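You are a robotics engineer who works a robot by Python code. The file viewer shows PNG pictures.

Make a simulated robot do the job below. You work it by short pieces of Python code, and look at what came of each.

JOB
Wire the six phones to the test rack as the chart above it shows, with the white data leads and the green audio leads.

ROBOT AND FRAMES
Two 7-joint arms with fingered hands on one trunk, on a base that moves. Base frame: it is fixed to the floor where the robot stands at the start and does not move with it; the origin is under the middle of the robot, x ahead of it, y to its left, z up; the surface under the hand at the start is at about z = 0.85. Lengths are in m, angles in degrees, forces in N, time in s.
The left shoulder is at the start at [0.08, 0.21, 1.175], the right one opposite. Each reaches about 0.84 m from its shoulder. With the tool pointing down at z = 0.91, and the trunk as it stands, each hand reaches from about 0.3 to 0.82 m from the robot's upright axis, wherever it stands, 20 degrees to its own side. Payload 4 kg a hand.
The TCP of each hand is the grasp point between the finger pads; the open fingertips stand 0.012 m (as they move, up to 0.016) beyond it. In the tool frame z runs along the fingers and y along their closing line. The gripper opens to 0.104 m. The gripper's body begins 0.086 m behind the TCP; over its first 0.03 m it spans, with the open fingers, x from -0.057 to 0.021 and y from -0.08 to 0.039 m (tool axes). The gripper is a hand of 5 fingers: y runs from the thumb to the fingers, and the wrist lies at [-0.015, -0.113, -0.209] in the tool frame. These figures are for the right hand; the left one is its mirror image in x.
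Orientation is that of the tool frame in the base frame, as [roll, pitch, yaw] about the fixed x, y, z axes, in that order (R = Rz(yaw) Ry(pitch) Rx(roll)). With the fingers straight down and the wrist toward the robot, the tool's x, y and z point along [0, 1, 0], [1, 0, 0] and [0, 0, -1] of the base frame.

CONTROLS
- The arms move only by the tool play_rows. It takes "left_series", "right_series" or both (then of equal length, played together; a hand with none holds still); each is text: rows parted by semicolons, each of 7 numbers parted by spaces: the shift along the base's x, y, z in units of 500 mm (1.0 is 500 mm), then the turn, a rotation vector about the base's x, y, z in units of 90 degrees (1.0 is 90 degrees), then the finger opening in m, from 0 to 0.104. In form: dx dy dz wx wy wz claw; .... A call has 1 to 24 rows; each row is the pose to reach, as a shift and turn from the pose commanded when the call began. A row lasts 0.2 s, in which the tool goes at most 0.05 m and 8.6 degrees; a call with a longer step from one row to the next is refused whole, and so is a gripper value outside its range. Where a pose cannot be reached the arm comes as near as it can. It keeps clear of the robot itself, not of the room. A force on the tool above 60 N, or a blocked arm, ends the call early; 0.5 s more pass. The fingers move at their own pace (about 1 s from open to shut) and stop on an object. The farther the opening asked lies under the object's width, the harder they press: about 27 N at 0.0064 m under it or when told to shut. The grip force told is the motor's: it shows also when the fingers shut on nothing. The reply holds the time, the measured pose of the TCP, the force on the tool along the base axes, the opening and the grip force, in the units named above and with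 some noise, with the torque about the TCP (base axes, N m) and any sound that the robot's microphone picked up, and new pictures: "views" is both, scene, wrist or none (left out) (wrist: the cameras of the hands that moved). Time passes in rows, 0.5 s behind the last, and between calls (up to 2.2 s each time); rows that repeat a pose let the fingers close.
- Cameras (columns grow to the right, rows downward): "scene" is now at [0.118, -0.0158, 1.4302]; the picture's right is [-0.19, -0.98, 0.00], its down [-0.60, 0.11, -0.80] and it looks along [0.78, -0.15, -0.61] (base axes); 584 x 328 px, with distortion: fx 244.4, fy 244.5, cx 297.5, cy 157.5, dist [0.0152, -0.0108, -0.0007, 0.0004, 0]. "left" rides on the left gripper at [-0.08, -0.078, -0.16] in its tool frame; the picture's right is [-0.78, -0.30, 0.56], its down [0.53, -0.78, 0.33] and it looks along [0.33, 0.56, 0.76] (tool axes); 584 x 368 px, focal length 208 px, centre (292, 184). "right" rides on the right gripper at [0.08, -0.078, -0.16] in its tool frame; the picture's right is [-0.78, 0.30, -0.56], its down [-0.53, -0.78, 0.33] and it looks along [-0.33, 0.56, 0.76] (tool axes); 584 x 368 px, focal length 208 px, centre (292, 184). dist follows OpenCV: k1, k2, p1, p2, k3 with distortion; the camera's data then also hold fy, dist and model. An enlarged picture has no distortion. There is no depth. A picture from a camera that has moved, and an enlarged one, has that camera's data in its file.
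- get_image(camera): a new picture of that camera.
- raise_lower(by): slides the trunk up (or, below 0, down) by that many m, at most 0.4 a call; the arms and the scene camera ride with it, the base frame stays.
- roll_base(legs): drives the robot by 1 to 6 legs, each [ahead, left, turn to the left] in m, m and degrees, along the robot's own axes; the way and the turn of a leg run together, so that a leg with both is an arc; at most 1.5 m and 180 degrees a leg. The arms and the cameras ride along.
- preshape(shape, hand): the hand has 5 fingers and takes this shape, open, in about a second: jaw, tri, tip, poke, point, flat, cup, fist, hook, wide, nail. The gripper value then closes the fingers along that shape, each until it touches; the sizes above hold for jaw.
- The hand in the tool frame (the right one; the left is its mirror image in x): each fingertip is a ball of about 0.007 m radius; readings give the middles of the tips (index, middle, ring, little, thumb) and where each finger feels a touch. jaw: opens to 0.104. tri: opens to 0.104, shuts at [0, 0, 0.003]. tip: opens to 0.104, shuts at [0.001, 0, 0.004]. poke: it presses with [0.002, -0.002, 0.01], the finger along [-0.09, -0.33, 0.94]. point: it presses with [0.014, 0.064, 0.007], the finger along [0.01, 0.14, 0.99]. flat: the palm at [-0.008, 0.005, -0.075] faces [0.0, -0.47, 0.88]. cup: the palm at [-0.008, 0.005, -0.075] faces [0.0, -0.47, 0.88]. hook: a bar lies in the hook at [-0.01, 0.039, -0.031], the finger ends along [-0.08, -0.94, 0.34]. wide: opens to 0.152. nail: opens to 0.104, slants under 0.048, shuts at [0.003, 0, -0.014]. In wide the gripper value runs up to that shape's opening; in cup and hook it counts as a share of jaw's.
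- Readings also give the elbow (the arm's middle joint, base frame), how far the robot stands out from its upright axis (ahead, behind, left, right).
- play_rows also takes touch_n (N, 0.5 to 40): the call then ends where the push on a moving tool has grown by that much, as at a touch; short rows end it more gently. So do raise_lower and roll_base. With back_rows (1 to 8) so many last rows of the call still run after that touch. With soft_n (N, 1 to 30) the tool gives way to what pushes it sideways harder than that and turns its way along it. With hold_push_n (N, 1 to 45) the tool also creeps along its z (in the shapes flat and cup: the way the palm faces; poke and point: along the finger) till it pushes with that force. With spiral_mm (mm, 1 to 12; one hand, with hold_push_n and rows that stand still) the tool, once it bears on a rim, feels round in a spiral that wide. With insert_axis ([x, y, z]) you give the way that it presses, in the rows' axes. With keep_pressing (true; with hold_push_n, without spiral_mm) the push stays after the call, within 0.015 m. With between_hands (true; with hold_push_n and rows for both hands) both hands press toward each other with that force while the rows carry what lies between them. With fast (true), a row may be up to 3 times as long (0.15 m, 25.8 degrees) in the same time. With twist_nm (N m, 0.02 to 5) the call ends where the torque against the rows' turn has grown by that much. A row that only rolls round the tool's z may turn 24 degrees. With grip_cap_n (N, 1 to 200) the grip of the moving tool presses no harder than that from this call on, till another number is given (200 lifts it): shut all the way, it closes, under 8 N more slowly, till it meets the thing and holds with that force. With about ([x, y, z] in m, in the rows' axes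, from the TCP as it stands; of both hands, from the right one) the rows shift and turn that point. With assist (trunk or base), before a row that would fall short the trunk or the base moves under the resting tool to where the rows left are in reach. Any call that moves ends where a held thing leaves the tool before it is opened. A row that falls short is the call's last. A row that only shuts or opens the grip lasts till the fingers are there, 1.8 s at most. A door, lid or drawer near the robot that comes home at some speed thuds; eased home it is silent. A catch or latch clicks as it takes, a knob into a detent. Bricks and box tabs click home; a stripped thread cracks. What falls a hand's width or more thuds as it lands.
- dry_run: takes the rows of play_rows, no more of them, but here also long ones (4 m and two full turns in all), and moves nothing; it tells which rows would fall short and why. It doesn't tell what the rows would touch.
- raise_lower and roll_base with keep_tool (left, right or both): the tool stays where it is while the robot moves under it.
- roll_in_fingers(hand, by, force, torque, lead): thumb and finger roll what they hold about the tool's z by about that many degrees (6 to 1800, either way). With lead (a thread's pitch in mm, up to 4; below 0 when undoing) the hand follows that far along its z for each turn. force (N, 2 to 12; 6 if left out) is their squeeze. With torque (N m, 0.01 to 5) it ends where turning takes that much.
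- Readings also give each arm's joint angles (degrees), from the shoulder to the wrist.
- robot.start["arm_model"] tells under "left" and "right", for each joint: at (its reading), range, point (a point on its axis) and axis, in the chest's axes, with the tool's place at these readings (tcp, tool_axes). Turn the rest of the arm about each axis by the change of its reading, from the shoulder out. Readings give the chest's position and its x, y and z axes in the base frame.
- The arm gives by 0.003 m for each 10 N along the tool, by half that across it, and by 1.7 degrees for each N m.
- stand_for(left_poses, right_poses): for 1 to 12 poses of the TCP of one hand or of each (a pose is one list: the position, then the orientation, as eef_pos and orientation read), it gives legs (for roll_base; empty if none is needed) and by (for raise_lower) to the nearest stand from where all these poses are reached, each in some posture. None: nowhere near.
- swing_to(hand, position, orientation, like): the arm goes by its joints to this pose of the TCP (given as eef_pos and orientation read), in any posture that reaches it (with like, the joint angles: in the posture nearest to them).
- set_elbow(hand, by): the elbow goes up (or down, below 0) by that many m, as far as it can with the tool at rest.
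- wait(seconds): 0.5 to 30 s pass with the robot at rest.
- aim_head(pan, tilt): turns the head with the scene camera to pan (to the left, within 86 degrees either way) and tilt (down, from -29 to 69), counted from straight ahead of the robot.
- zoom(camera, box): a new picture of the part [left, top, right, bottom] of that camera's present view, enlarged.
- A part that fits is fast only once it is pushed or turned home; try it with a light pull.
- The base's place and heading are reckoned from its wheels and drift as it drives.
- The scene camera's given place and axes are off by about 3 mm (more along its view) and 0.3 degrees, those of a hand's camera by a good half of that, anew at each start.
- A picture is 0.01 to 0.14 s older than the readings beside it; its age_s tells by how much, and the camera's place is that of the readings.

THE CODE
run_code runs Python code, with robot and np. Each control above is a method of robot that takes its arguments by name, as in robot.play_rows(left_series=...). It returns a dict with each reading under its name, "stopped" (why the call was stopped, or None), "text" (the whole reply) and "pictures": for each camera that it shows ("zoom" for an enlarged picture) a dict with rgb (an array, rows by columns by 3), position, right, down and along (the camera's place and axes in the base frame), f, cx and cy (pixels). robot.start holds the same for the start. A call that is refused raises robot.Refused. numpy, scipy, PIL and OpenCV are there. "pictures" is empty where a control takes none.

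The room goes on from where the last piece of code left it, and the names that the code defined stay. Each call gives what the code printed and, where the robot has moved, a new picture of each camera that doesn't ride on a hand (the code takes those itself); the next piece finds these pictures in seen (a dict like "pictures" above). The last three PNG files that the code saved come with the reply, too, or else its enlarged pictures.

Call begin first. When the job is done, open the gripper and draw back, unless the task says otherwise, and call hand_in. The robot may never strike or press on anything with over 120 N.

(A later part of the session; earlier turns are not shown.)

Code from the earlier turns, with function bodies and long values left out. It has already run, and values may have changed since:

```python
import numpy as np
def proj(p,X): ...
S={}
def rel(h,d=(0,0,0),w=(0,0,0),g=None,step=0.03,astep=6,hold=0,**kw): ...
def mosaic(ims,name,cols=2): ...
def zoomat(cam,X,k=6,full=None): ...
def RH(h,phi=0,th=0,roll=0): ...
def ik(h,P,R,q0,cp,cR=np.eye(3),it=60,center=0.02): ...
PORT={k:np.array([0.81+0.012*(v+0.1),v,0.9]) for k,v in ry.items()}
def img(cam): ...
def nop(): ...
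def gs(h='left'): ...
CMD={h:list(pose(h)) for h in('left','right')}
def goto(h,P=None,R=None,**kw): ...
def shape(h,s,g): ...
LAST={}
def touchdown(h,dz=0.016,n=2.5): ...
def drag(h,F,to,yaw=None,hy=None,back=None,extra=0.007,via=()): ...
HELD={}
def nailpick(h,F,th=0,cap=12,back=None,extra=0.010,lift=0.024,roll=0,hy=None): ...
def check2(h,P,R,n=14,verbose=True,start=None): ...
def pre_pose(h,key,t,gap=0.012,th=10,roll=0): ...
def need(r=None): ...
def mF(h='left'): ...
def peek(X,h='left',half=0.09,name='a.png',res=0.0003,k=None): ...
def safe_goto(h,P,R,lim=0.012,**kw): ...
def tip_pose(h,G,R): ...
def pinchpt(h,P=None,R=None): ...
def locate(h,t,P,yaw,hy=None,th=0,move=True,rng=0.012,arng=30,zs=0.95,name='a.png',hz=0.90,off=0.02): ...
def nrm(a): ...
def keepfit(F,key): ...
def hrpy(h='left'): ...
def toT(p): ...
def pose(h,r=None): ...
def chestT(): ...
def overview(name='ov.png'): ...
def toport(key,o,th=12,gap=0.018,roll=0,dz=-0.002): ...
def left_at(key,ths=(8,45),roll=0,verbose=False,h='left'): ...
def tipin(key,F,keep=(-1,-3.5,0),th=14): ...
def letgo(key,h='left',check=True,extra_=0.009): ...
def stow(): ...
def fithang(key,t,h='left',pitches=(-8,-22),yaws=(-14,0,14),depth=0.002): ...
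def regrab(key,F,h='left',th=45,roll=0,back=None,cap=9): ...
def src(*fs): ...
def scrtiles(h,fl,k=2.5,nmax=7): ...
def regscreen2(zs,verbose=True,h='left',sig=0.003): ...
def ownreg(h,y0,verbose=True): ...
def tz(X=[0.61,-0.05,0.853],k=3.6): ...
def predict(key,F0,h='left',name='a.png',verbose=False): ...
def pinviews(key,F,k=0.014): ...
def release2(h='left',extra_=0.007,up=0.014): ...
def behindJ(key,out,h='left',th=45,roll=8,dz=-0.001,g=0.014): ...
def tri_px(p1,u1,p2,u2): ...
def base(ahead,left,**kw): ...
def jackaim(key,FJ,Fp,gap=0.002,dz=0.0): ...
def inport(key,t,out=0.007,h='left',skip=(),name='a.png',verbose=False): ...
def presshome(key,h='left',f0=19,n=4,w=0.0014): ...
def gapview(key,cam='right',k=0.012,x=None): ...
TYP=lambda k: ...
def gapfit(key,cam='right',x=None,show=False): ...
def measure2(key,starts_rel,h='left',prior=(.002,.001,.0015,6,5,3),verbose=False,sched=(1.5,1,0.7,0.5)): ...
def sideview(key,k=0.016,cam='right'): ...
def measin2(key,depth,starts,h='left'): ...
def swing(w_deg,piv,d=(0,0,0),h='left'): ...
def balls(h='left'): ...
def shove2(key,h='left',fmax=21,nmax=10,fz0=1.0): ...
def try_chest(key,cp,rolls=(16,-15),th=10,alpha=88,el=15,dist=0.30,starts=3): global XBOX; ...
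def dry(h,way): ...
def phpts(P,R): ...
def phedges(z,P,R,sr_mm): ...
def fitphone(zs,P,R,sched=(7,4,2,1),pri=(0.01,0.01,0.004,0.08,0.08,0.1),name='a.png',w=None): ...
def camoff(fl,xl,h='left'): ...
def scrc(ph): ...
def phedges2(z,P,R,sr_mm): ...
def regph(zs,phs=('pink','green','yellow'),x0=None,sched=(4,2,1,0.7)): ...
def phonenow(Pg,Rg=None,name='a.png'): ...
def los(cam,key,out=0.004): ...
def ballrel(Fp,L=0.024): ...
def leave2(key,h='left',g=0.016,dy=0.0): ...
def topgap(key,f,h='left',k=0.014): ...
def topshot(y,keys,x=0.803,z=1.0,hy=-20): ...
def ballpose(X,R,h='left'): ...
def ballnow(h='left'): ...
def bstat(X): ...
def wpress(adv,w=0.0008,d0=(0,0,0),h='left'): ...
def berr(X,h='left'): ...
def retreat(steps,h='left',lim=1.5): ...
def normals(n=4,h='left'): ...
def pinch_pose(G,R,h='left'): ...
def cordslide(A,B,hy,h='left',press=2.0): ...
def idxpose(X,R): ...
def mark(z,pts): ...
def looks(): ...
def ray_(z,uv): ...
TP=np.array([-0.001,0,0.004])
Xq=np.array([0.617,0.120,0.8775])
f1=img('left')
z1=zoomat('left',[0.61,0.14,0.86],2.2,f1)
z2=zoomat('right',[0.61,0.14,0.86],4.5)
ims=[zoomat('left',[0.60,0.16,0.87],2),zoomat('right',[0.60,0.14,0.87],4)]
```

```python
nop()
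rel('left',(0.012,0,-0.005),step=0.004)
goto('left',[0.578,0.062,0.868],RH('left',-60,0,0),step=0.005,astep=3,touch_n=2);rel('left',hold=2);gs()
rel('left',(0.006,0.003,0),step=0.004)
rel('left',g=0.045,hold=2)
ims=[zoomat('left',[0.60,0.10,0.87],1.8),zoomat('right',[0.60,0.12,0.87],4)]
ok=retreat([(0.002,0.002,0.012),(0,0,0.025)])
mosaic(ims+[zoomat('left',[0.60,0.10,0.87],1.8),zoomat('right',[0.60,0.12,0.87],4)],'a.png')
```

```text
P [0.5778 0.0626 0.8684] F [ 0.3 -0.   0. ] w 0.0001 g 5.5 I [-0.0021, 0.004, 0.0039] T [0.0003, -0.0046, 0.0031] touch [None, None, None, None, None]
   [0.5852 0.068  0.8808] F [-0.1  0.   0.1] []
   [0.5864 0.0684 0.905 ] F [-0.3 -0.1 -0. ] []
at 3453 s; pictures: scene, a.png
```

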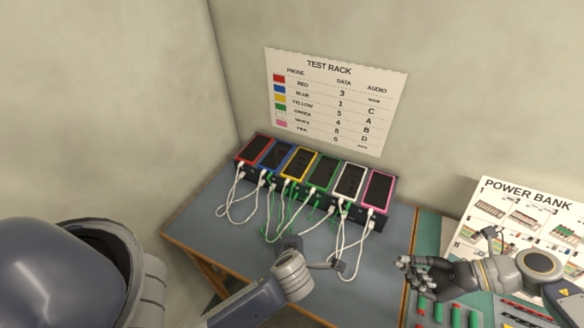

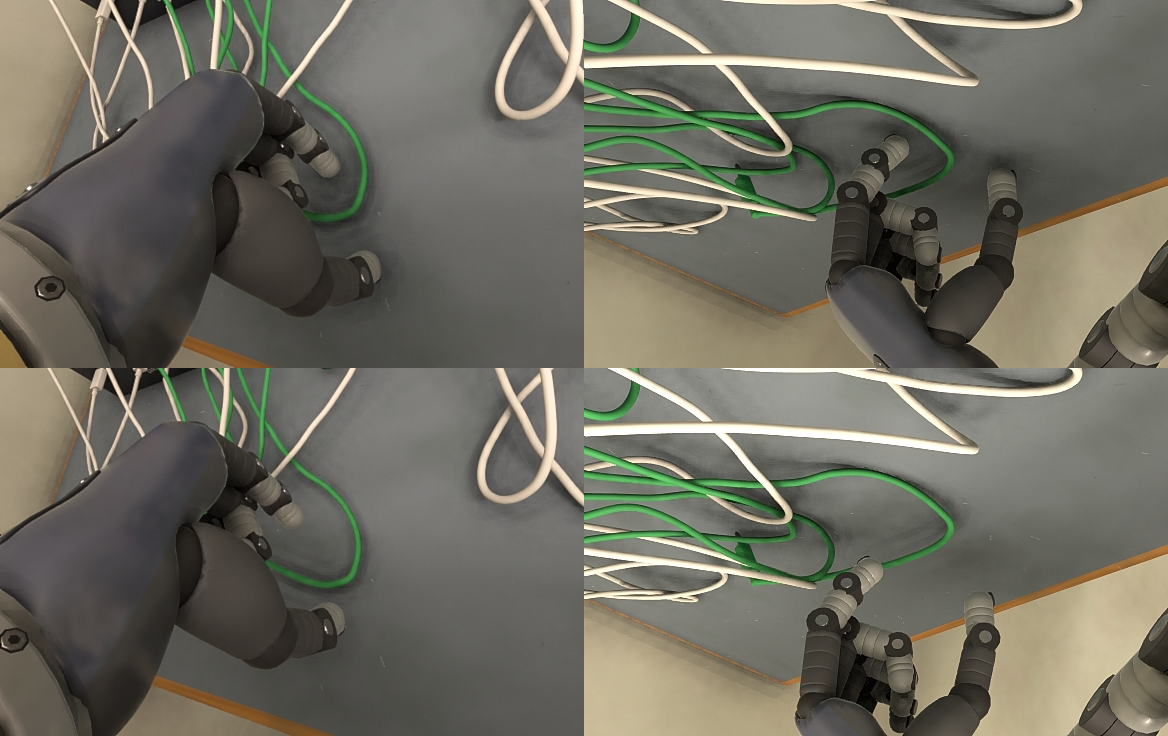

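```python
nop()
rel('left',(0,0,0.03))
goto('left',[0.545,0.12,0.945],RH('left',-30,0,0));need()
im=peek([0.61,0.14],half=0.09,name='b.png')
f1=img('left');z1=zoomat('left',[0.61,0.14,0.86],2.2,f1);z2=zoomat('right',[0.61,0.14,0.86],4.5)
mosaic([z1,z2],'a.png')
```

```text
at 3455 s; pictures: scene, b.png, a.png
```

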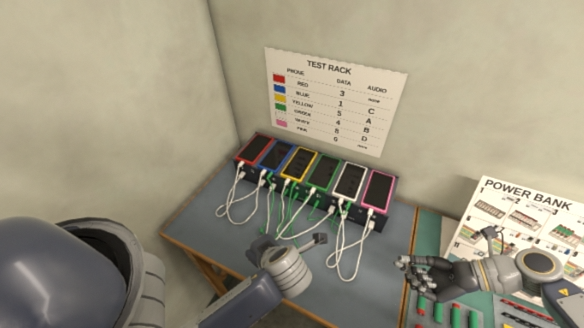

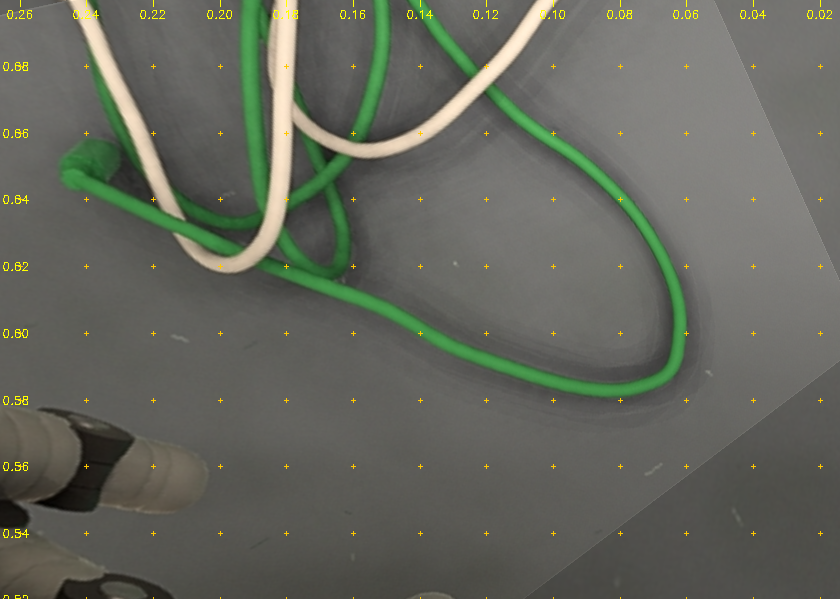

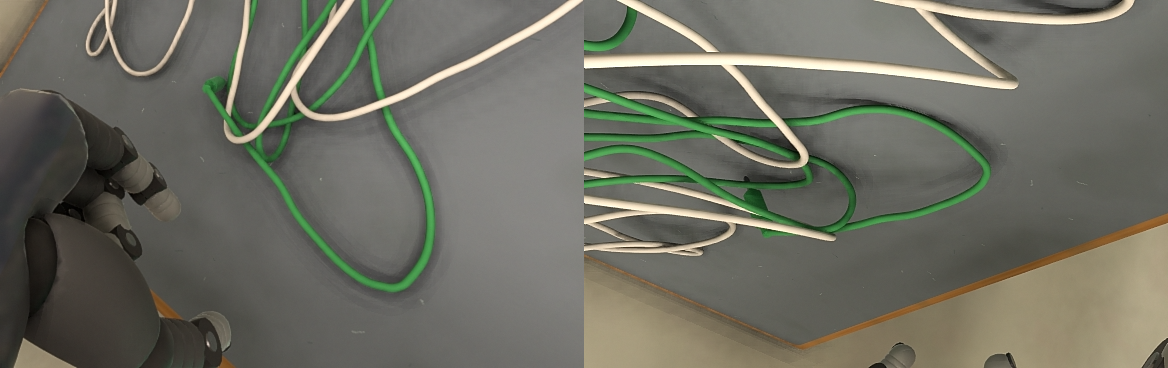

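```python
nop()
cur=np.array([(240,230),(270,226),(300,218),(335,212),(370,199),(395,187),(403,170)],float)
cur=np.concatenate([np.linspace(a,b,20) for a,b in zip(cur[:-1],cur[1:])]);pts=[]
for uv in[(262,163),(280,188),(300,219),(330,254),(360,278)]:
    d=ray_(z1,uv);best=None
    for h in np.arange(0.85,0.92,0.0005):
        X=z1['position']+d*(h-z1['position'][2])/d[2];e=np.linalg.norm(cur-proj(z2,X),axis=1).min()
        if best is None or e<best[0]: best=(e,X)
    print(uv,best[1].round(4),round(best[0],1));pts.append(best[1])
Xq=0.5*(pts[1]+pts[2]);Rq=RH('left',-105,-20,0);print(Xq)
rel('left',g=0.018)
safe_goto('left',Xq+[-0.005,-0.01,0.06]-Rq@TP,Rq);need()
goto('left',Xq+[-0.002,0,-0.0035]-Rq@TP,Rq,step=0.006,touch_n=2);rel('left',hold=2);gs()
mosaic([zoomat('left',Xq,3),zoomat('right',Xq,6)],'a.png')
```

```text
(262, 163) [0.6098 0.1505 0.8835] 0.7
(280, 188) [0.6024 0.1349 0.8795] 0.4
(300, 219) [0.5931 0.1174 0.8755] 0.6
(330, 254) [0.5852 0.0963 0.87  ] 0.4
(360, 278) [0.5825 0.0787 0.8675] 0.3
[0.5977 0.1261 0.8775]
 P [0.5945 0.1265 0.8779] F [0.  0.  0.1] w 0.016 g 0.0 I [0.0, 0.0162, 0.0045] T [-0.0001, -0.0169, 0.0019] touch [None, None, None, None, None]
at 3463 s; pictures: scene, a.png
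```

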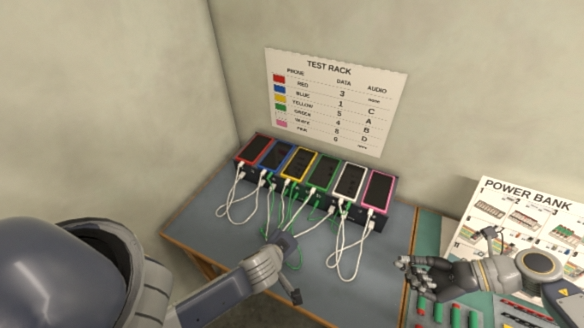

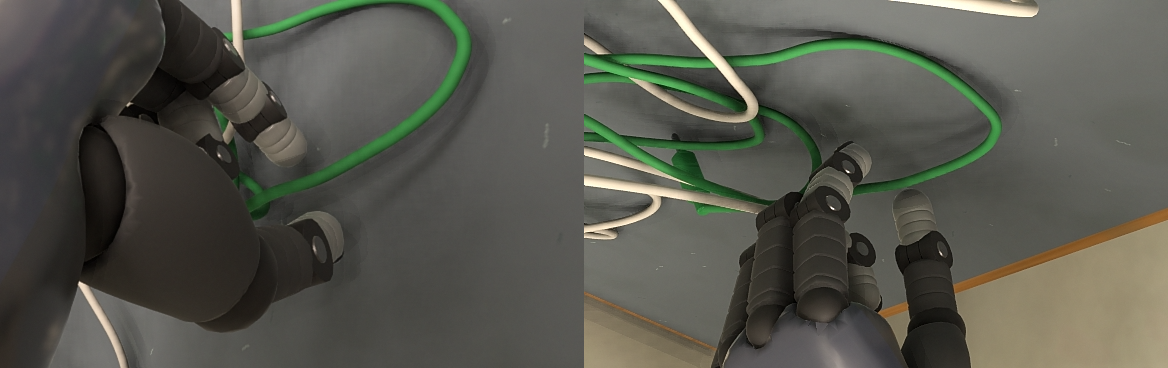

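```python
nop()
rel('left',(0,0,-0.002));rel('left',g=0,hold=4,grip_cap_n=6);gs()
ims=[zoomat('left',Xq,3),zoomat('right',Xq,6)]
rel('left',(-0.028,-0.04,0),step=0.005,touch_n=1.8);rel('left',hold=2);gs()
ims+=[zoomat('scene',[0.62,0.17,0.87],6),zoomat('right',[0.60,0.13,0.87],4.5)]
mosaic(ims,'a.png')
```

```text
P [0.5968 0.1261 0.8763] F [ 0.1 -0.   0. ] w 0.0 g 6.2 I [-0.0021, 0.0036, 0.0039] T [-0.0007, -0.0068, 0.0036] touch [None, None, None, None, None]
 P [0.5673 0.0862 0.8765] F [0.  0.1 0.1] w 0.0 g 5.8 I [-0.0021, 0.0036, 0.0039] T [-0.0007, -0.0068, 0.0036] touch [None, None, None, None, None]
at 3469 s; pictures: scene, a.png
```

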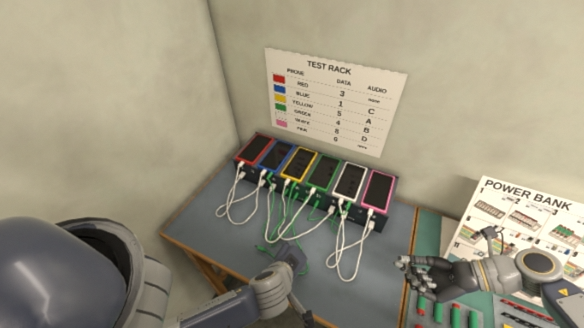

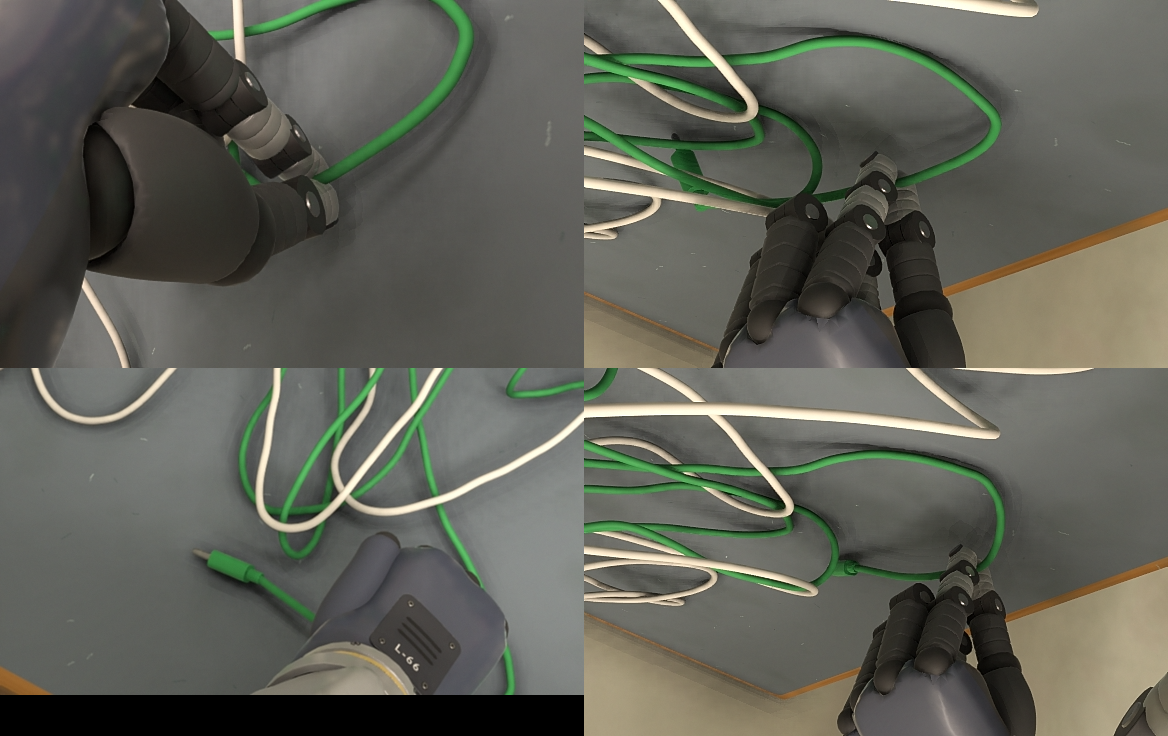

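```python
nop()
goto('left',[0.548,0.022,0.868],RH('left',-95,-10,0),step=0.005,touch_n=1.8);rel('left',hold=2);gs()
rel('left',g=0.045,hold=2)
ok=retreat([(0.002,0,0.012),(0,0,0.025)])
mosaic([zoomat('left',[0.57,0.05,0.86],1.8),zoomat('right',[0.57,0.08,0.87],3.5)],'a.png')
```

```text
P [0.5484 0.0237 0.8669] F [ 0.3  0.1 -0.2] w 0.0 g 5.6 I [-0.0021, 0.0036, 0.0039] T [-0.0007, -0.0068, 0.0036] touch [None, None, None, None, None]
   [0.5502 0.0224 0.8793] F [0.1 0.3 0.1] []
   [0.5499 0.0226 0.9054] F [-0.1 -0.  -0.1] []
at 3480 s; pictures: scene, a.png
```

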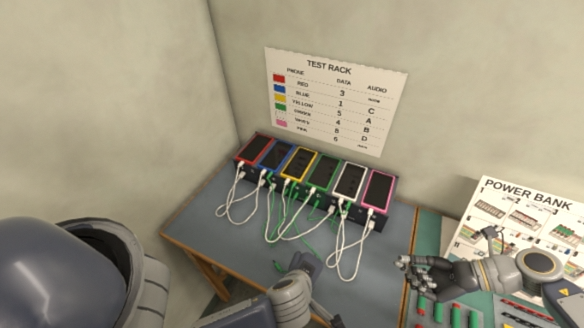

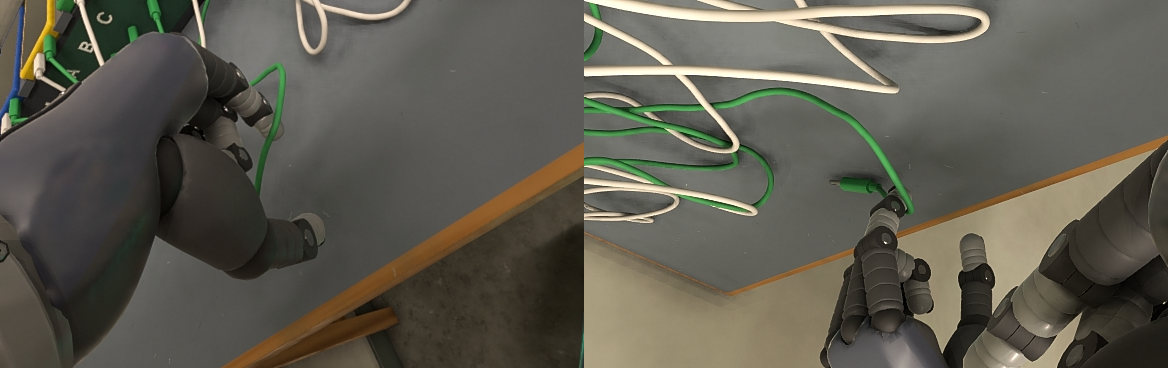

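```python
nop()
rel('left',(0,0,-0.034),step=0.006,touch_n=2)
rel('left',g=0.075,hold=2)
ims=[zoomat('left',[0.57,0.05,0.86],1.8),zoomat('right',[0.57,0.08,0.87],3.5)]
rel('left',(0.008,0.01,0),step=0.004,touch_n=2)
ok=retreat([(0.002,0,0.012),(0,0,0.025)])
mosaic(ims+[zoomat('left',[0.57,0.05,0.86],1.8),zoomat('right',[0.57,0.08,0.87],3.5)],'a.png')
```

```text
[0.5584 0.032  0.8834] F [-0.1 -0.1  0.1] []
   [0.559  0.0325 0.9077] F [-0.2  0.2 -0. ] []
at 3490 s; pictures: scene, a.png
```

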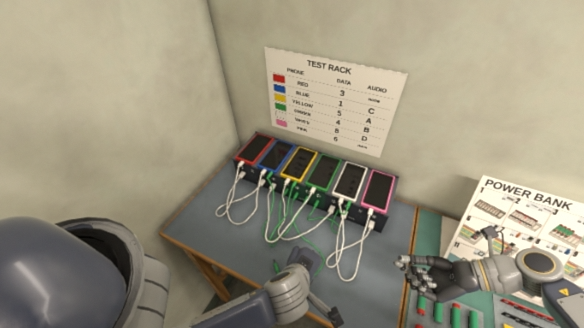

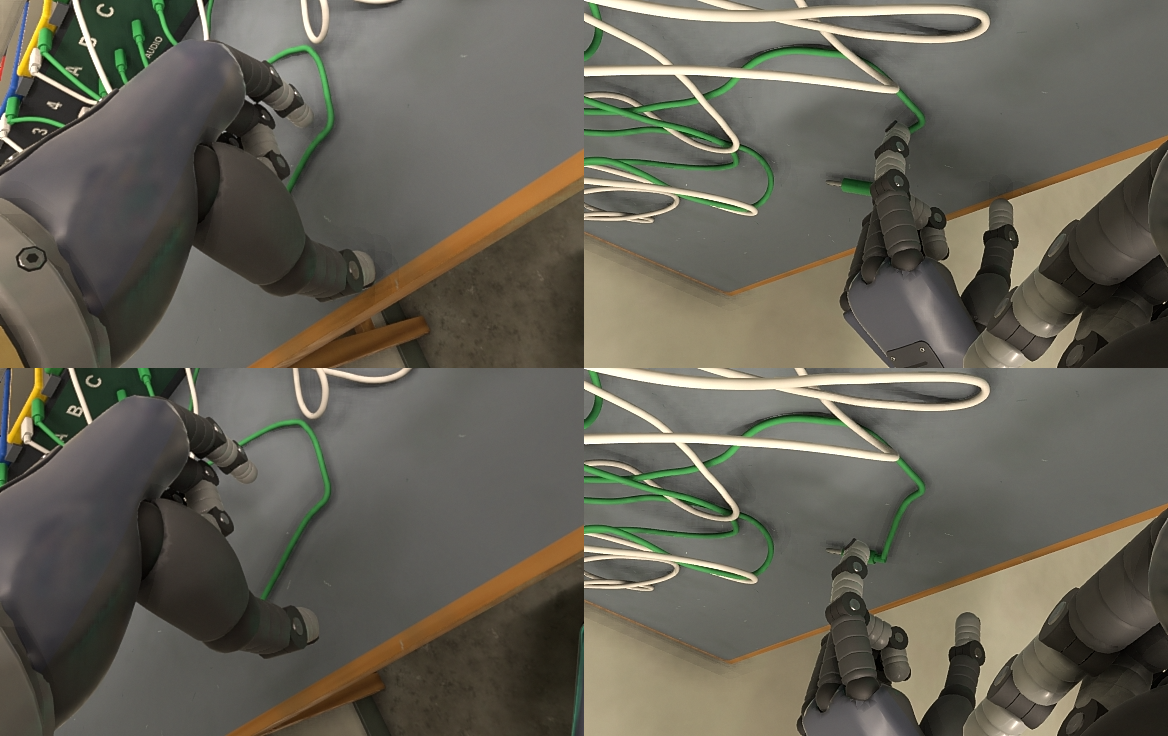

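```python
nop()
rel('left',(0,0,0.04),g=0.02)
safe_goto('left',[0.53,0.15,0.95],RH('left',0,0,0));need()
im=peek([0.585,0.10],half=0.085,name='b.png')
```

```text
at 3495 s; pictures: scene, b.png
```

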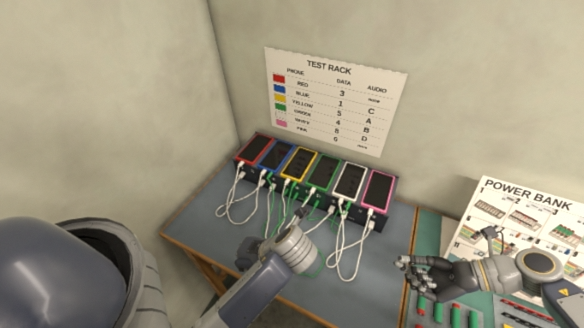

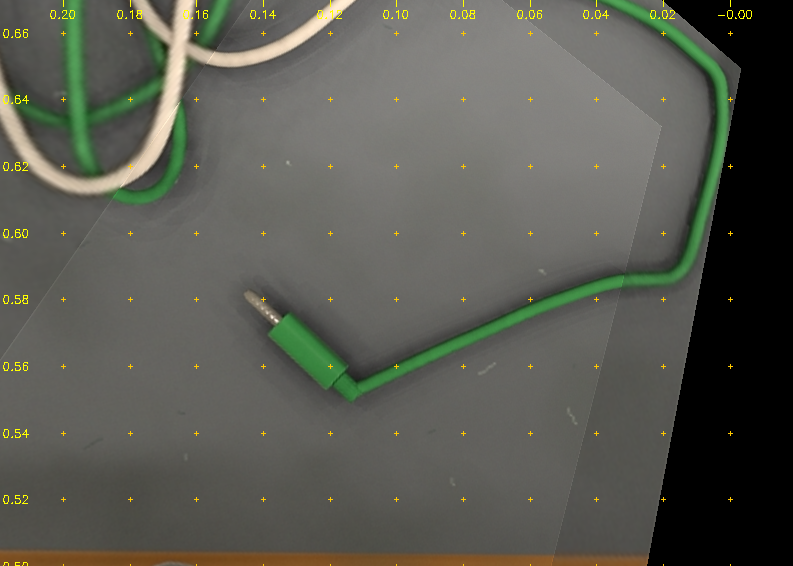

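```python
nop()
for hy in(25,35,47): check2('left',[0.56,0.12,0.85],RH('left',hy,0,0))
rel('left',(0,0,0.04));shape('left','nail',0.019)
F=locate('left','J',[0.573,0.135],47,hy=20,zs=0.95,hz=0.905)
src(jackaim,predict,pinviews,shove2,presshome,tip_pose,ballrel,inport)
```

```text
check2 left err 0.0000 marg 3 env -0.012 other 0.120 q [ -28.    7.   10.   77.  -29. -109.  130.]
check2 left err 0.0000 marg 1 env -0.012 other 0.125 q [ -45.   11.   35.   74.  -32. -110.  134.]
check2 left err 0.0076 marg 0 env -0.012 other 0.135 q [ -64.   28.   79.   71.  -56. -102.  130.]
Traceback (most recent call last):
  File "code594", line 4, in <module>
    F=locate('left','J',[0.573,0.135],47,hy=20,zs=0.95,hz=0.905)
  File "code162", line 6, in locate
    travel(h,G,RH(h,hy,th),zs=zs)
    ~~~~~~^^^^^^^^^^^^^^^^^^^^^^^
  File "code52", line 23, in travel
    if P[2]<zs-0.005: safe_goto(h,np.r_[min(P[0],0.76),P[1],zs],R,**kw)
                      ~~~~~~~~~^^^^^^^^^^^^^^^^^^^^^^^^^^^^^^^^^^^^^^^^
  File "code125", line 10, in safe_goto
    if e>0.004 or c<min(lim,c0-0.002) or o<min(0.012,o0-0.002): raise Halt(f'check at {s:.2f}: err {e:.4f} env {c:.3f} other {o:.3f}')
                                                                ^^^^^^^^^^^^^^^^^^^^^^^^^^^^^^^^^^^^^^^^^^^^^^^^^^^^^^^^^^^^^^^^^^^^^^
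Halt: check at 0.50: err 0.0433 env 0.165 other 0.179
at 3500 s; pictures: scene
```

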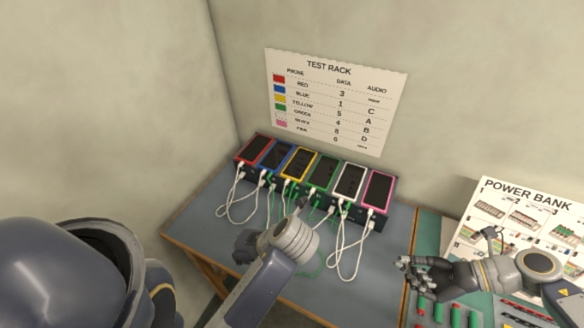

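```python
nop()
print(CMD['left'][0],hrpy('left'),S['left_joint angles'])
shape('left','tip',0.022)
F=locate('left','J',[0.573,0.135],47,hy=0,zs=0.95,hz=0.905,name=None)
check2('left',[0.563,0.124,0.865],RH('left',8,0,0))
ok=drag('left',F,[0.615,0.112],yaw=F['yaw']-33,hy=8,back=0.011,extra=0.014)
goto('left',CMD['left'][0]+[-0.03,0.015,0.02],RH('left',-10,0,0));need()
im=peek([0.60,0.10],half=0.07,name='b.png')
```

```text
[0.53 0.15 0.99] [-0.  0.  0.] [24.6, -6.1, -41.8, 115.2, -44.3, -115.5, 89.3]
loc [0.5726 0.1342 0.854 ] 47.3 [76, 75, 60, 48, 54] [ 6.5  1.1 47.3]
check2 left err 0.0000 marg 11 env 0.001 other 0.130 q [ 86. -27. -77.  85. -64. -84.  98.]
touch z 0.8624
 P [0.565  0.1259 0.8638] F [-0.3  0.4 -0.7] w 0.0121 g 3.2 I [-0.0011, 0.0095, 0.0033] T [-0.0002, -0.01, 0.0016] touch [[-0.0018, 0.0037, 0.0045], None, None, None, [0.0012, -0.0039, 0.0047]]
 P [0.6048 0.1103 0.8636] F [-0.1 -0.1  2. ] w 0.0051 g 1.5 I [-0.0011, 0.0093, 0.0039] T [0.0005, -0.0089, 0.0024] touch [[-0.0004, 0.0043, 0.006], None, None, None, [0.0002, -0.0026, 0.006]]
at 3513 s; pictures: scene, b.png
```

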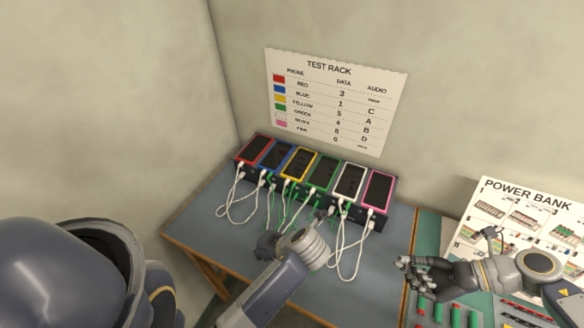

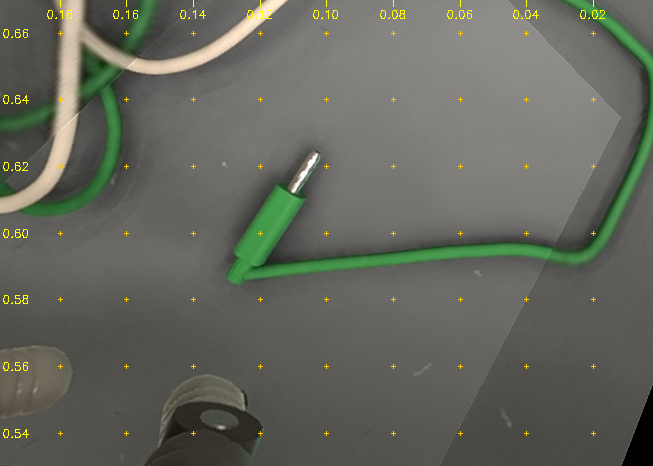

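```python
nop()
print(S['left_joint angles'])
F=locate('left','J',[0.612,0.111],-32,hy=-25,zs=0.9,hz=0.905,name=None)
ok=drag('left',F,[0.618,0.108],yaw=4,hy=F['yaw'],back=0.006,extra=0.007)
goto('left',CMD['left'][0]+[-0.03,0.015,0.02],RH('left',-10,0,0));need()
im=peek([0.60,0.10],half=0.07,name='b.png');print(S['left_joint angles'])
```

```text
[22.4, -3.8, -42.4, 100.3, -39.9, -101.4, 93.2]
loc [0.6148 0.1093 0.854 ] -32.8 [67, 58, 57, 49, 68] [  0.1  -0.5 -32.8]
touch z 0.8631
STOP stopped in row 2 (left hand): the held thing left the tool; the commanded pose is now the measured one
 P [0.6097 0.1138 0.8617] F [-0.3  0.   0.1] w 0.0127 g 3.2 I [-0.0008, 0.0098, 0.0033] T [0.0004, -0.0099, 0.0014] touch [[-0.0009, 0.0036, 0.0055], None, None, None, [-0.0003, -0.0039, 0.005]]
 P [0.6113 0.107  0.862 ] F [-1.7  0.1  0.8] w 0.009 g 3.3 I [-0.0008, 0.0098, 0.0033] T [0.0003, -0.0097, 0.0014] touch [[-0.0006, 0.0053, 0.0046], None, None, None, [-0.0004, -0.0031, 0.0047]]
[18.7, -1.4, -39.9, 98.5, -38.2, -102.5, 94.2]
at 3525 s; pictures: scene, b.png
```

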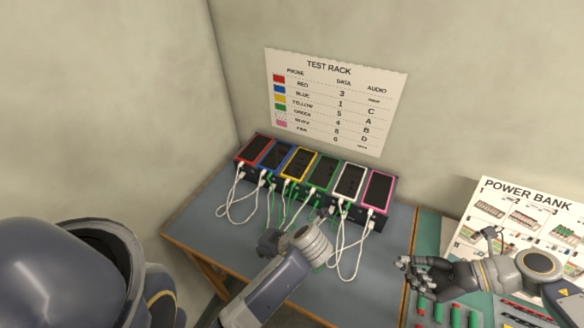

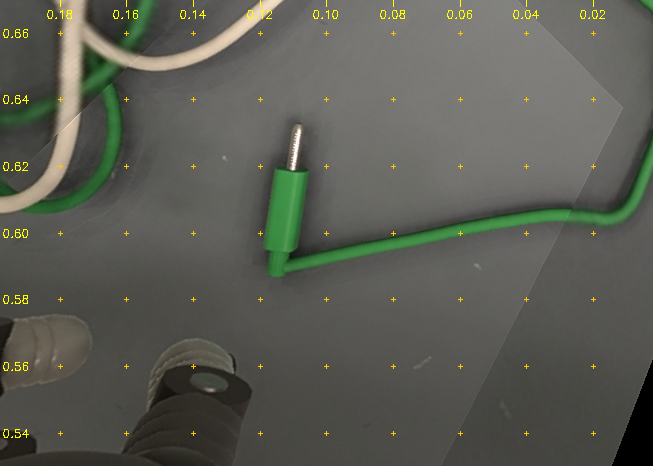

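```python
nop()
rel('left',g=0.002,grip_cap_n=4)
Rq=RH('left',-5,0,0)
safe_goto('left',[0.618,0.066,0.90],Rq);goto('left',[0.618,0.066,0.869],Rq,step=0.008)
z=touchdown('left',n=1.5);print(z);rel('left',(0,0,0.0008))
rel('left',(-0.048,0.006,0),step=0.005,touch_n=2.5);rel('left',(0.008,0,0.003));rel('left',(0,0,0.04),step=0.01)
goto('left',[0.575,0.125,0.925],RH('left',-10,0,0));need()
im=peek([0.60,0.09],half=0.07,name='b.png');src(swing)
P,R=pre_pose('left','greenJ','J',0.022,10,19) if 'left' in HELD else (np.array([0.76,0.08,0.95]),RH('left',0,10,19))
check2('left',P,R)
```

```text
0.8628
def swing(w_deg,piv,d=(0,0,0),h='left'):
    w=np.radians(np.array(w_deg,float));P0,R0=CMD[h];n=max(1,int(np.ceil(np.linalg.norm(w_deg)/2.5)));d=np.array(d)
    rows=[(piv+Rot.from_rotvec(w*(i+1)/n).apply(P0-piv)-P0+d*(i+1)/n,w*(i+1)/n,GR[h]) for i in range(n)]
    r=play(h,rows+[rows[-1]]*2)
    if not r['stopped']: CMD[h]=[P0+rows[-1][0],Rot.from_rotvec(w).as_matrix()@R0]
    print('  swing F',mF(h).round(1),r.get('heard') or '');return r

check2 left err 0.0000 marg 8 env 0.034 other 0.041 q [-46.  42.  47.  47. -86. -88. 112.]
at 3536 s; pictures: scene, b.png
```

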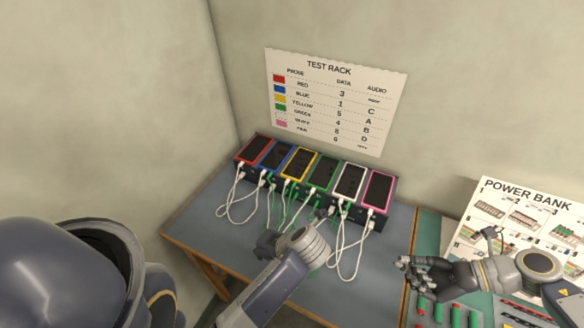

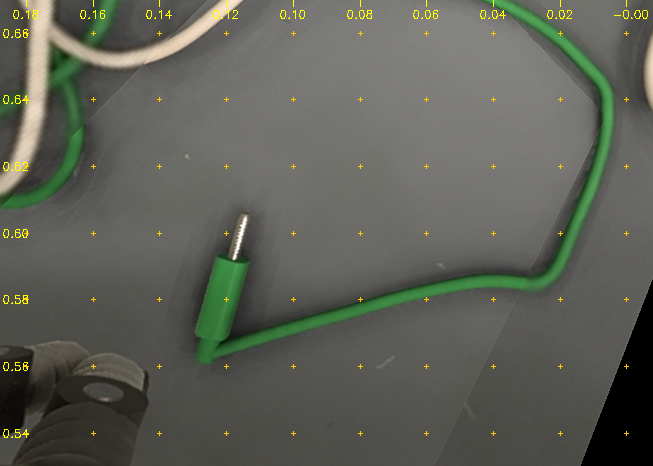

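```python
nop()
rel('left',g=0.018)
F=locate('left','J',[0.593,0.118],-15,hy=-20,zs=0.9,hz=0.905,name=None)
check2('left',[0.59,0.13,0.865],RH('left',14,0,0))
ok=drag('left',F,[0.600,0.133],yaw=F['yaw']+38,hy=F['yaw']-9,back=0.007,extra=0.007)
goto('left',CMD['left'][0]+[-0.03,0.015,0.02],RH('left',-5,0,0));need()
im=peek([0.59,0.10],half=0.07,name='b.png');print(S['left_joint angles'])
```

```text
loc [0.5913 0.1151 0.854 ] -15.7 [77, 76, 67, 57, 76] [  3.1  -0.3 -15.7]
check2 left err 0.0000 marg 8 env 0.001 other 0.128 q [   7.    9.  -29.   79.  -27. -107.  122.]
touch z 0.8617
 P [0.5866 0.1172 0.8621] F [ 0.4 -0.1  0.7] w 0.0073 g 1.4 I [-0.0016, 0.0078, 0.0026] T [0.0005, -0.0112, 0.0029] touch [[-0.0005, 0.0032, 0.0058], None, None, None, [-0.0004, -0.0046, 0.0052]]
 P [0.5933 0.131  0.8628] F [ 0.3 -0.   0.6] w 0.0069 g 0.7 I [-0.0002, 0.0096, 0.0036] T [-0.001, -0.0121, 0.003] touch [[0.0003, 0.0038, 0.005], None, None, None, [-0.0021, -0.0047, 0.006]]
[19.4, -4.7, -35.5, 101.1, -39.9, -102.2, 94.0]
at 3550 s; pictures: scene, b.png
```

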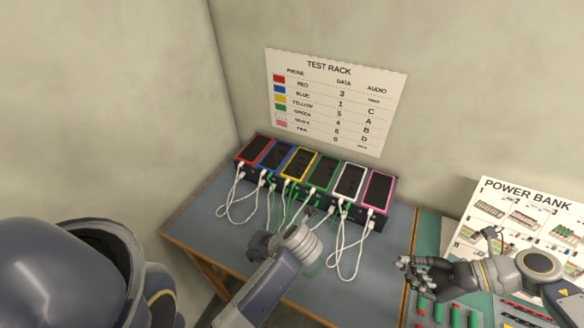

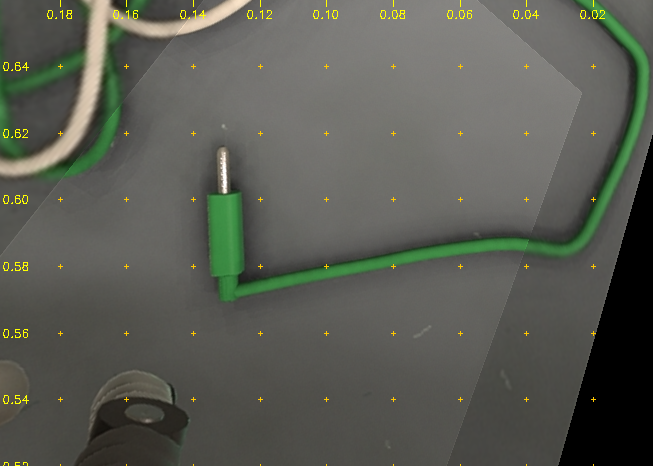

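```python
nop()
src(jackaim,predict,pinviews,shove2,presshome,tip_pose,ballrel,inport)
rel('left',(0,0,0.06));shape('left','nail',0.019)
F=locate('left','J',[0.602,0.131],2,hy=0,zs=0.9,hz=0.905)
ok=nailpick('left',F,cap=7,back=0.0155,hy=F['yaw']+4,roll=2);print(ok);mosaic(LAST['pk'],'b.png',1)
```

```text
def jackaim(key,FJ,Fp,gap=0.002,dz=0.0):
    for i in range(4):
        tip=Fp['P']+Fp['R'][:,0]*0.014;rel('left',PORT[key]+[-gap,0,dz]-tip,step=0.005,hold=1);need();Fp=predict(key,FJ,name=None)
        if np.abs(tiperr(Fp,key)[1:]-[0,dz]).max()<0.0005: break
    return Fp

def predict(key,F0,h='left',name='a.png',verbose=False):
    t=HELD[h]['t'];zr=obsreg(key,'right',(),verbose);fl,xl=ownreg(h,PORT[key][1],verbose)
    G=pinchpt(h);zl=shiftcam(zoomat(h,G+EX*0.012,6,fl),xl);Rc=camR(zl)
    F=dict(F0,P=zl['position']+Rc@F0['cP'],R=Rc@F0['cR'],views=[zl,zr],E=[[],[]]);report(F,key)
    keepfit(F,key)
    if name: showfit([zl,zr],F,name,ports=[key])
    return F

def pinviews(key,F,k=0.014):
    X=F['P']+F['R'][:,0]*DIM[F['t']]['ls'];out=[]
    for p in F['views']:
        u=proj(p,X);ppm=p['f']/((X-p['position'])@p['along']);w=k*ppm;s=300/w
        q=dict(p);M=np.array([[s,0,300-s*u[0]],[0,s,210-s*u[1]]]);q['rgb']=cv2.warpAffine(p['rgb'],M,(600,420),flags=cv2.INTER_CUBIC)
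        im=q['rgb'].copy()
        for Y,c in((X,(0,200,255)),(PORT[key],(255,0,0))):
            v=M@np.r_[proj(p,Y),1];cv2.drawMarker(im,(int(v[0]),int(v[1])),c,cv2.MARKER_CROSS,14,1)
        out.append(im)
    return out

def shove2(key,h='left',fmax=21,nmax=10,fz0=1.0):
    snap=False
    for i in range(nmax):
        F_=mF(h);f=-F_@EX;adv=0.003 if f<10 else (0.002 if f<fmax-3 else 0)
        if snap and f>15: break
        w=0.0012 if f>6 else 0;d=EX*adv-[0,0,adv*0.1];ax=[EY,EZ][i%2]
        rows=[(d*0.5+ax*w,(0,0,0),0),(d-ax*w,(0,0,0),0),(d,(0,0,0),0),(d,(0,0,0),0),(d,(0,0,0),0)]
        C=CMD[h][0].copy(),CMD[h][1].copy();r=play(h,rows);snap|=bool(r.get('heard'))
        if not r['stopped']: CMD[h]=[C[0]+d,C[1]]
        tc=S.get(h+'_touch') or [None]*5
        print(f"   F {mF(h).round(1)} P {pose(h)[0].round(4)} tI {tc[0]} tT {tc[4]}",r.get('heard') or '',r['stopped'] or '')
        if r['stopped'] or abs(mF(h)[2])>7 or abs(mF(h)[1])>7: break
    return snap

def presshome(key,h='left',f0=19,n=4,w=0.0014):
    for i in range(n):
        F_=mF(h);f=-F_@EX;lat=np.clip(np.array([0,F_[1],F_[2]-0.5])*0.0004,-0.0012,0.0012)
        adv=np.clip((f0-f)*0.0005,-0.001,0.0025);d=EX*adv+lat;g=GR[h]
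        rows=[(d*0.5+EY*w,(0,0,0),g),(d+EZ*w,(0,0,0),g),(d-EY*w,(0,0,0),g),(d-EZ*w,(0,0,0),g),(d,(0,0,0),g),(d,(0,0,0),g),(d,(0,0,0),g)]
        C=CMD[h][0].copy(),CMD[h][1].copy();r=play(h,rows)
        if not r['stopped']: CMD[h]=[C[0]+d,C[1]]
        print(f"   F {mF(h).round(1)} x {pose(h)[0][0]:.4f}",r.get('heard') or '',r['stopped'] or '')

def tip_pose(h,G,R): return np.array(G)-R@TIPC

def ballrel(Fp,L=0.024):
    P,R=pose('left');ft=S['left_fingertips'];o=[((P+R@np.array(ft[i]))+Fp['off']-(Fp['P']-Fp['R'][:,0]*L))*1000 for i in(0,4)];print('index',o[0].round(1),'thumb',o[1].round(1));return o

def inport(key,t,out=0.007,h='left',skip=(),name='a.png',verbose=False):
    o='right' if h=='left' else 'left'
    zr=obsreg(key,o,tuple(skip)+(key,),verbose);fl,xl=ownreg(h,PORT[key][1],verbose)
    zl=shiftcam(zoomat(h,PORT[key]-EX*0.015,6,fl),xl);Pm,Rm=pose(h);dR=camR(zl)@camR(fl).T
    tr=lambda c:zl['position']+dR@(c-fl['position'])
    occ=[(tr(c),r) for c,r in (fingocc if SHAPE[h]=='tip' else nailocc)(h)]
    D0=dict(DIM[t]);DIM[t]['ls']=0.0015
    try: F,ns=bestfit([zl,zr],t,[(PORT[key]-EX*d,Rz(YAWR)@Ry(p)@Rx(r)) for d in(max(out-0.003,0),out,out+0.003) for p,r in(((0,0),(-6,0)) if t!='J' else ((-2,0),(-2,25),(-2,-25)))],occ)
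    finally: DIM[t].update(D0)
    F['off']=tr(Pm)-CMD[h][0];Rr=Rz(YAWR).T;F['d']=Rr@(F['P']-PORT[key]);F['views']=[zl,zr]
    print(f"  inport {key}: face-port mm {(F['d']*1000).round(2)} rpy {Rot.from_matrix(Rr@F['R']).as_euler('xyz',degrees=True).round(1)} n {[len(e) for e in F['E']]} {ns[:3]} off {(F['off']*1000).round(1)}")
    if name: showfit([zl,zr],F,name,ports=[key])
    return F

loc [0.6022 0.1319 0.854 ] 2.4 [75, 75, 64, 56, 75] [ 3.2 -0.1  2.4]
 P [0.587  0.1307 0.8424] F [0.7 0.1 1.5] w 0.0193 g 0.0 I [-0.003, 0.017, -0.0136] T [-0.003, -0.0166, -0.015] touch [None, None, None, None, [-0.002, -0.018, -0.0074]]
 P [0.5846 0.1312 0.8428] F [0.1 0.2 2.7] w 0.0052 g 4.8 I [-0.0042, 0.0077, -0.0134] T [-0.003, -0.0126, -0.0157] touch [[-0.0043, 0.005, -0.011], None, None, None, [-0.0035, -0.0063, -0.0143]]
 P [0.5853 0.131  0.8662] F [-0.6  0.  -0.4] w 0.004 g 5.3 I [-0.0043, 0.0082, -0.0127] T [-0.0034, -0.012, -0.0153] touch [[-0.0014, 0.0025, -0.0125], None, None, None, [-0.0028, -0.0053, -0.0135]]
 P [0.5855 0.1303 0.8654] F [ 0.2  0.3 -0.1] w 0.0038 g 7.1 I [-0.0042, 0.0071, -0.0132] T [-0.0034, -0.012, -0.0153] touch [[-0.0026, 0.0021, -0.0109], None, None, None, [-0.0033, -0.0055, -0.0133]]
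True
at 3564 s; pictures: scene, a.png, b.png
```

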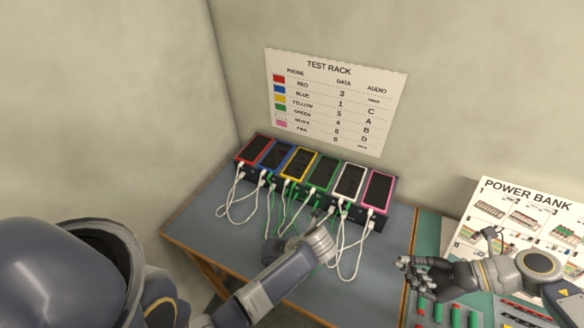

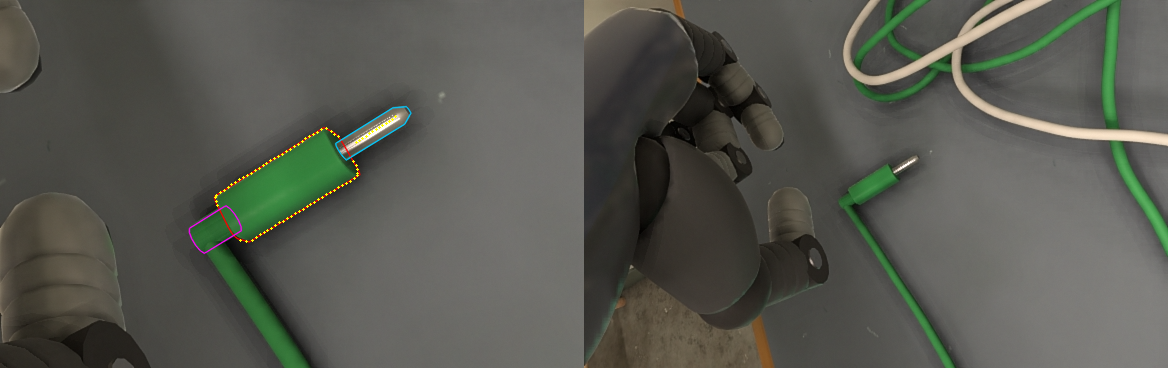

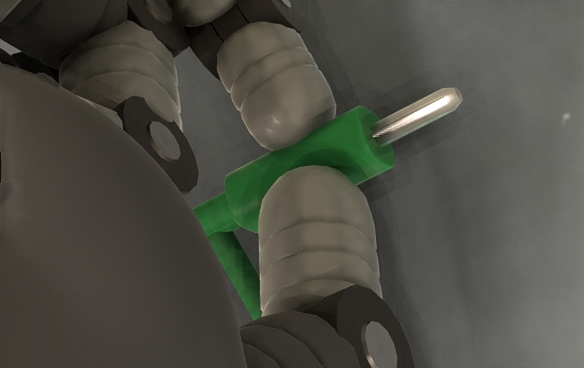

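```python
nop()
safe_goto('left',[0.60,0.105,0.92],RH('left',0,3,5),step=0.012);need();gs()
safe_goto('left',[0.68,0.075,0.955],RH('left',0,8,12),step=0.012);need();gs();print(S['left_joint angles'])
oJ=try_chest('greenJ',chestT()[0],rolls=(19,),starts=4,dist=0.28,el=16)
los(oJ['cam'],'greenJ')
mosaic([zoomat('left',pinchpt('left'),5),zoomat('right',[0.68,0.07,0.91],3)],'a.png')
```

```text
P [0.6029 0.1043 0.9206] F [-0.4 -0.6 -0.3] w 0.0038 g 6.5 I [-0.0042, 0.0071, -0.0132] T [-0.0034, -0.012, -0.0153] touch [[-0.0018, 0.0023, -0.0114], None, None, None, [-0.003, -0.0058, -0.013]]
 P [0.6812 0.073  0.9546] F [-0.2  0.  -0.1] w 0.0038 g 7.2 I [-0.0042, 0.0071, -0.0132] T [-0.0034, -0.012, -0.0153] touch [[-0.0024, 0.0016, -0.0113], None, None, None, [-0.0037, -0.0065, -0.013]]
[-7.8, 24.2, -32.5, 73.4, -33.9, -115.2, 117.7]
[ 0.2194 -0.0956  1.3733] [(np.float64(0.0), 10)] cost 0.9 a 86 e 16 D 0.33 uv [127. 150.] cl 0.035 sl 0.040 m 48 cam [ 0.777 -0.236  1.052] P [ 0.659 -0.089  1.003] q [ 40.  50. -94.  63. -61.  67. -92.]
[('8', 115, -19), ('pinkC', 47, -18), ('6', 90, -11), ('whiteC', 20, -10), ('whiteJ', 27, -12), ('5', 77, -8)]
at 3568 s; pictures: scene, a.png
```

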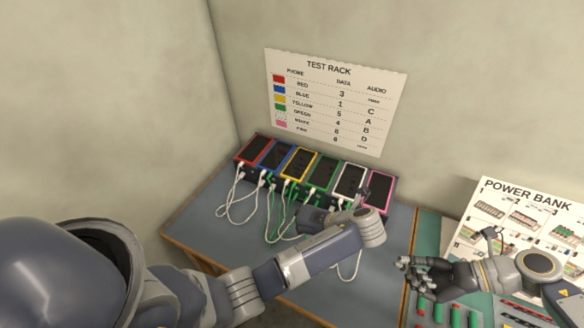

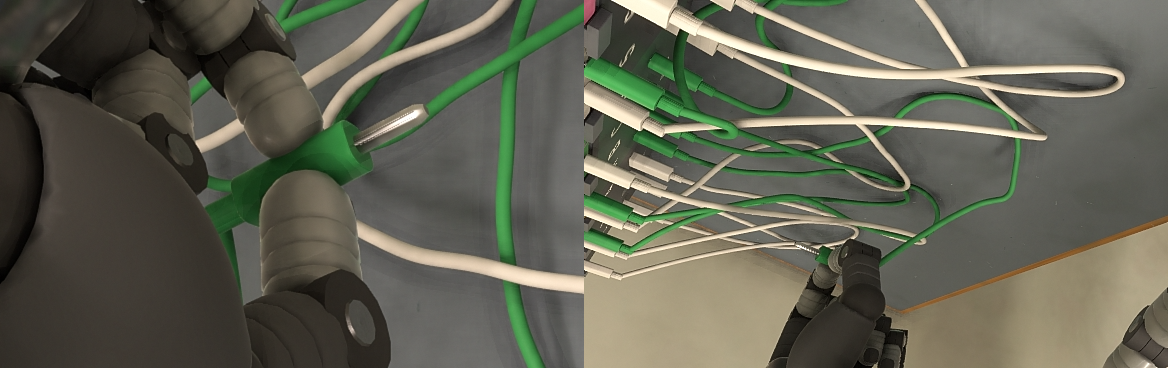

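```python
nop()
cp,cR=chestT();P0,R0=CMD['left']
print([k for k in S if 'elbow' in k],[S[k] for k in S if 'elbow' in k])
for q0 in(S['left_joint angles'],[-44.6,13.6,25.8,87.1,-44.2,-102.7,103.6],[-61,47,71,84,-79,-83,81]):
    for P,R in((P0,R0),(np.array([0.785,0.082,0.951]),RH('left',0,10,19)),(np.array([0.785,0.082,0.951]),RH('left',0,20,19)),(np.array([0.775,0.08,0.965]),RH('left',0,45,5))):
        q,e,m,pts=ik('left',P,R,q0,cp,cR,it=40);print(q.round(),round(e,4),round(m),np.array(pts[3]).round(3))
    print()
print([j['range'] for j in robot.start['arm_model']['left']['joints']] if 'joints' in robot.start['arm_model']['left'] else robot.start['arm_model']['left'].keys())
```

```text
['left_elbow', 'right_elbow'] [[0.4178, -0.0222, 1.0917], [0.2241, -0.6275, 1.2067]]
[ -34.   22.    6.   73.  -51. -108.  110.] 0.0 7 [0.373 0.06  1.088]
[-23.  41.  -6.  39. -50. -99. 119.] 0.0 16 [0.467 0.044 1.135]
[-24.  34.  -6.  49. -55. -94. 123.] 0.0 21 [0.435 0.055 1.113]
[-14.  15. -17.  74. -55. -80. 140.] 0.0 32 [0.357 0.106 1.079]

[-62.  28.  50.  73. -71. -96. 103.] 0.0 19 [ 0.345 -0.009  1.103]
[-38.  44.  35.  39. -81. -89. 114.] 0.0 26 [ 0.445 -0.017  1.147]
[-42.  36.  34.  49. -79. -84. 119.] 0.0 31 [ 0.411 -0.005  1.122]
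[-49.  16.  30.  74. -66. -71. 136.] 0.0 36 [0.334 0.056 1.081]

[-73.  40.  77.  73. -89. -83. 101.] 0.0 32 [ 0.335 -0.073  1.141]
[-44.  48.  55.  39. -97. -84. 114.] 0.0 31 [ 0.442 -0.047  1.165]
[-50.  41.  55.  49. -94. -77. 119.] 0.0 38 [ 0.406 -0.042  1.14 ]
[-69.  24.  62.  74. -78. -62. 132.] 0.0 38 [0.32  0.004 1.095]

dict_keys(['at', 'range', 'point', 'axis', 'slides', 'tcp', 'tool_axes'])
at 3568 s; pictures: none, as the robot has not moved
```

```python
nop()
HELD['left']['back']=0.0135
F=toport('greenJ',oJ,th=6,gap=0.022,roll=19);keepfit(F,'greenJ');print(mF('left'),S['left_joint angles'])
mosaic(LAST['fit']+[zoomat('left',PORT['greenJ']+[-0.04,0.0,0],2.2),zoomat('right',PORT['greenJ']+[-0.05,0.0,-0.01],3)],'a.png')
```

```text
[np.float64(5.204796215054822e-16), np.float64(43.20376951120956), np.float64(0.03473993563434593), np.float64(-0.024436124049268492)]
Traceback (most recent call last):
  File "code602", line 3, in <module>
    F=toport('greenJ',oJ,th=6,gap=0.022,roll=19);keepfit(F,'greenJ');print(mF('left'),S['left_joint angles'])
  File "code242", line 3, in toport
    go_obs(o);P,R=pre_pose('left',key,HELD['left']['t'],gap,th,roll);P=P+[0,0,dz]
    ~~~~~~^^^
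  File "code124", line 34, in go_obs
    if not ok: print(W);raise Halt('no observer path')
                        ^^^^^^^^^^^^^^^^^^^^^^^^^^^^^^
Halt: no observer path
at 3568 s; pictures: none, as the robot has not moved
```

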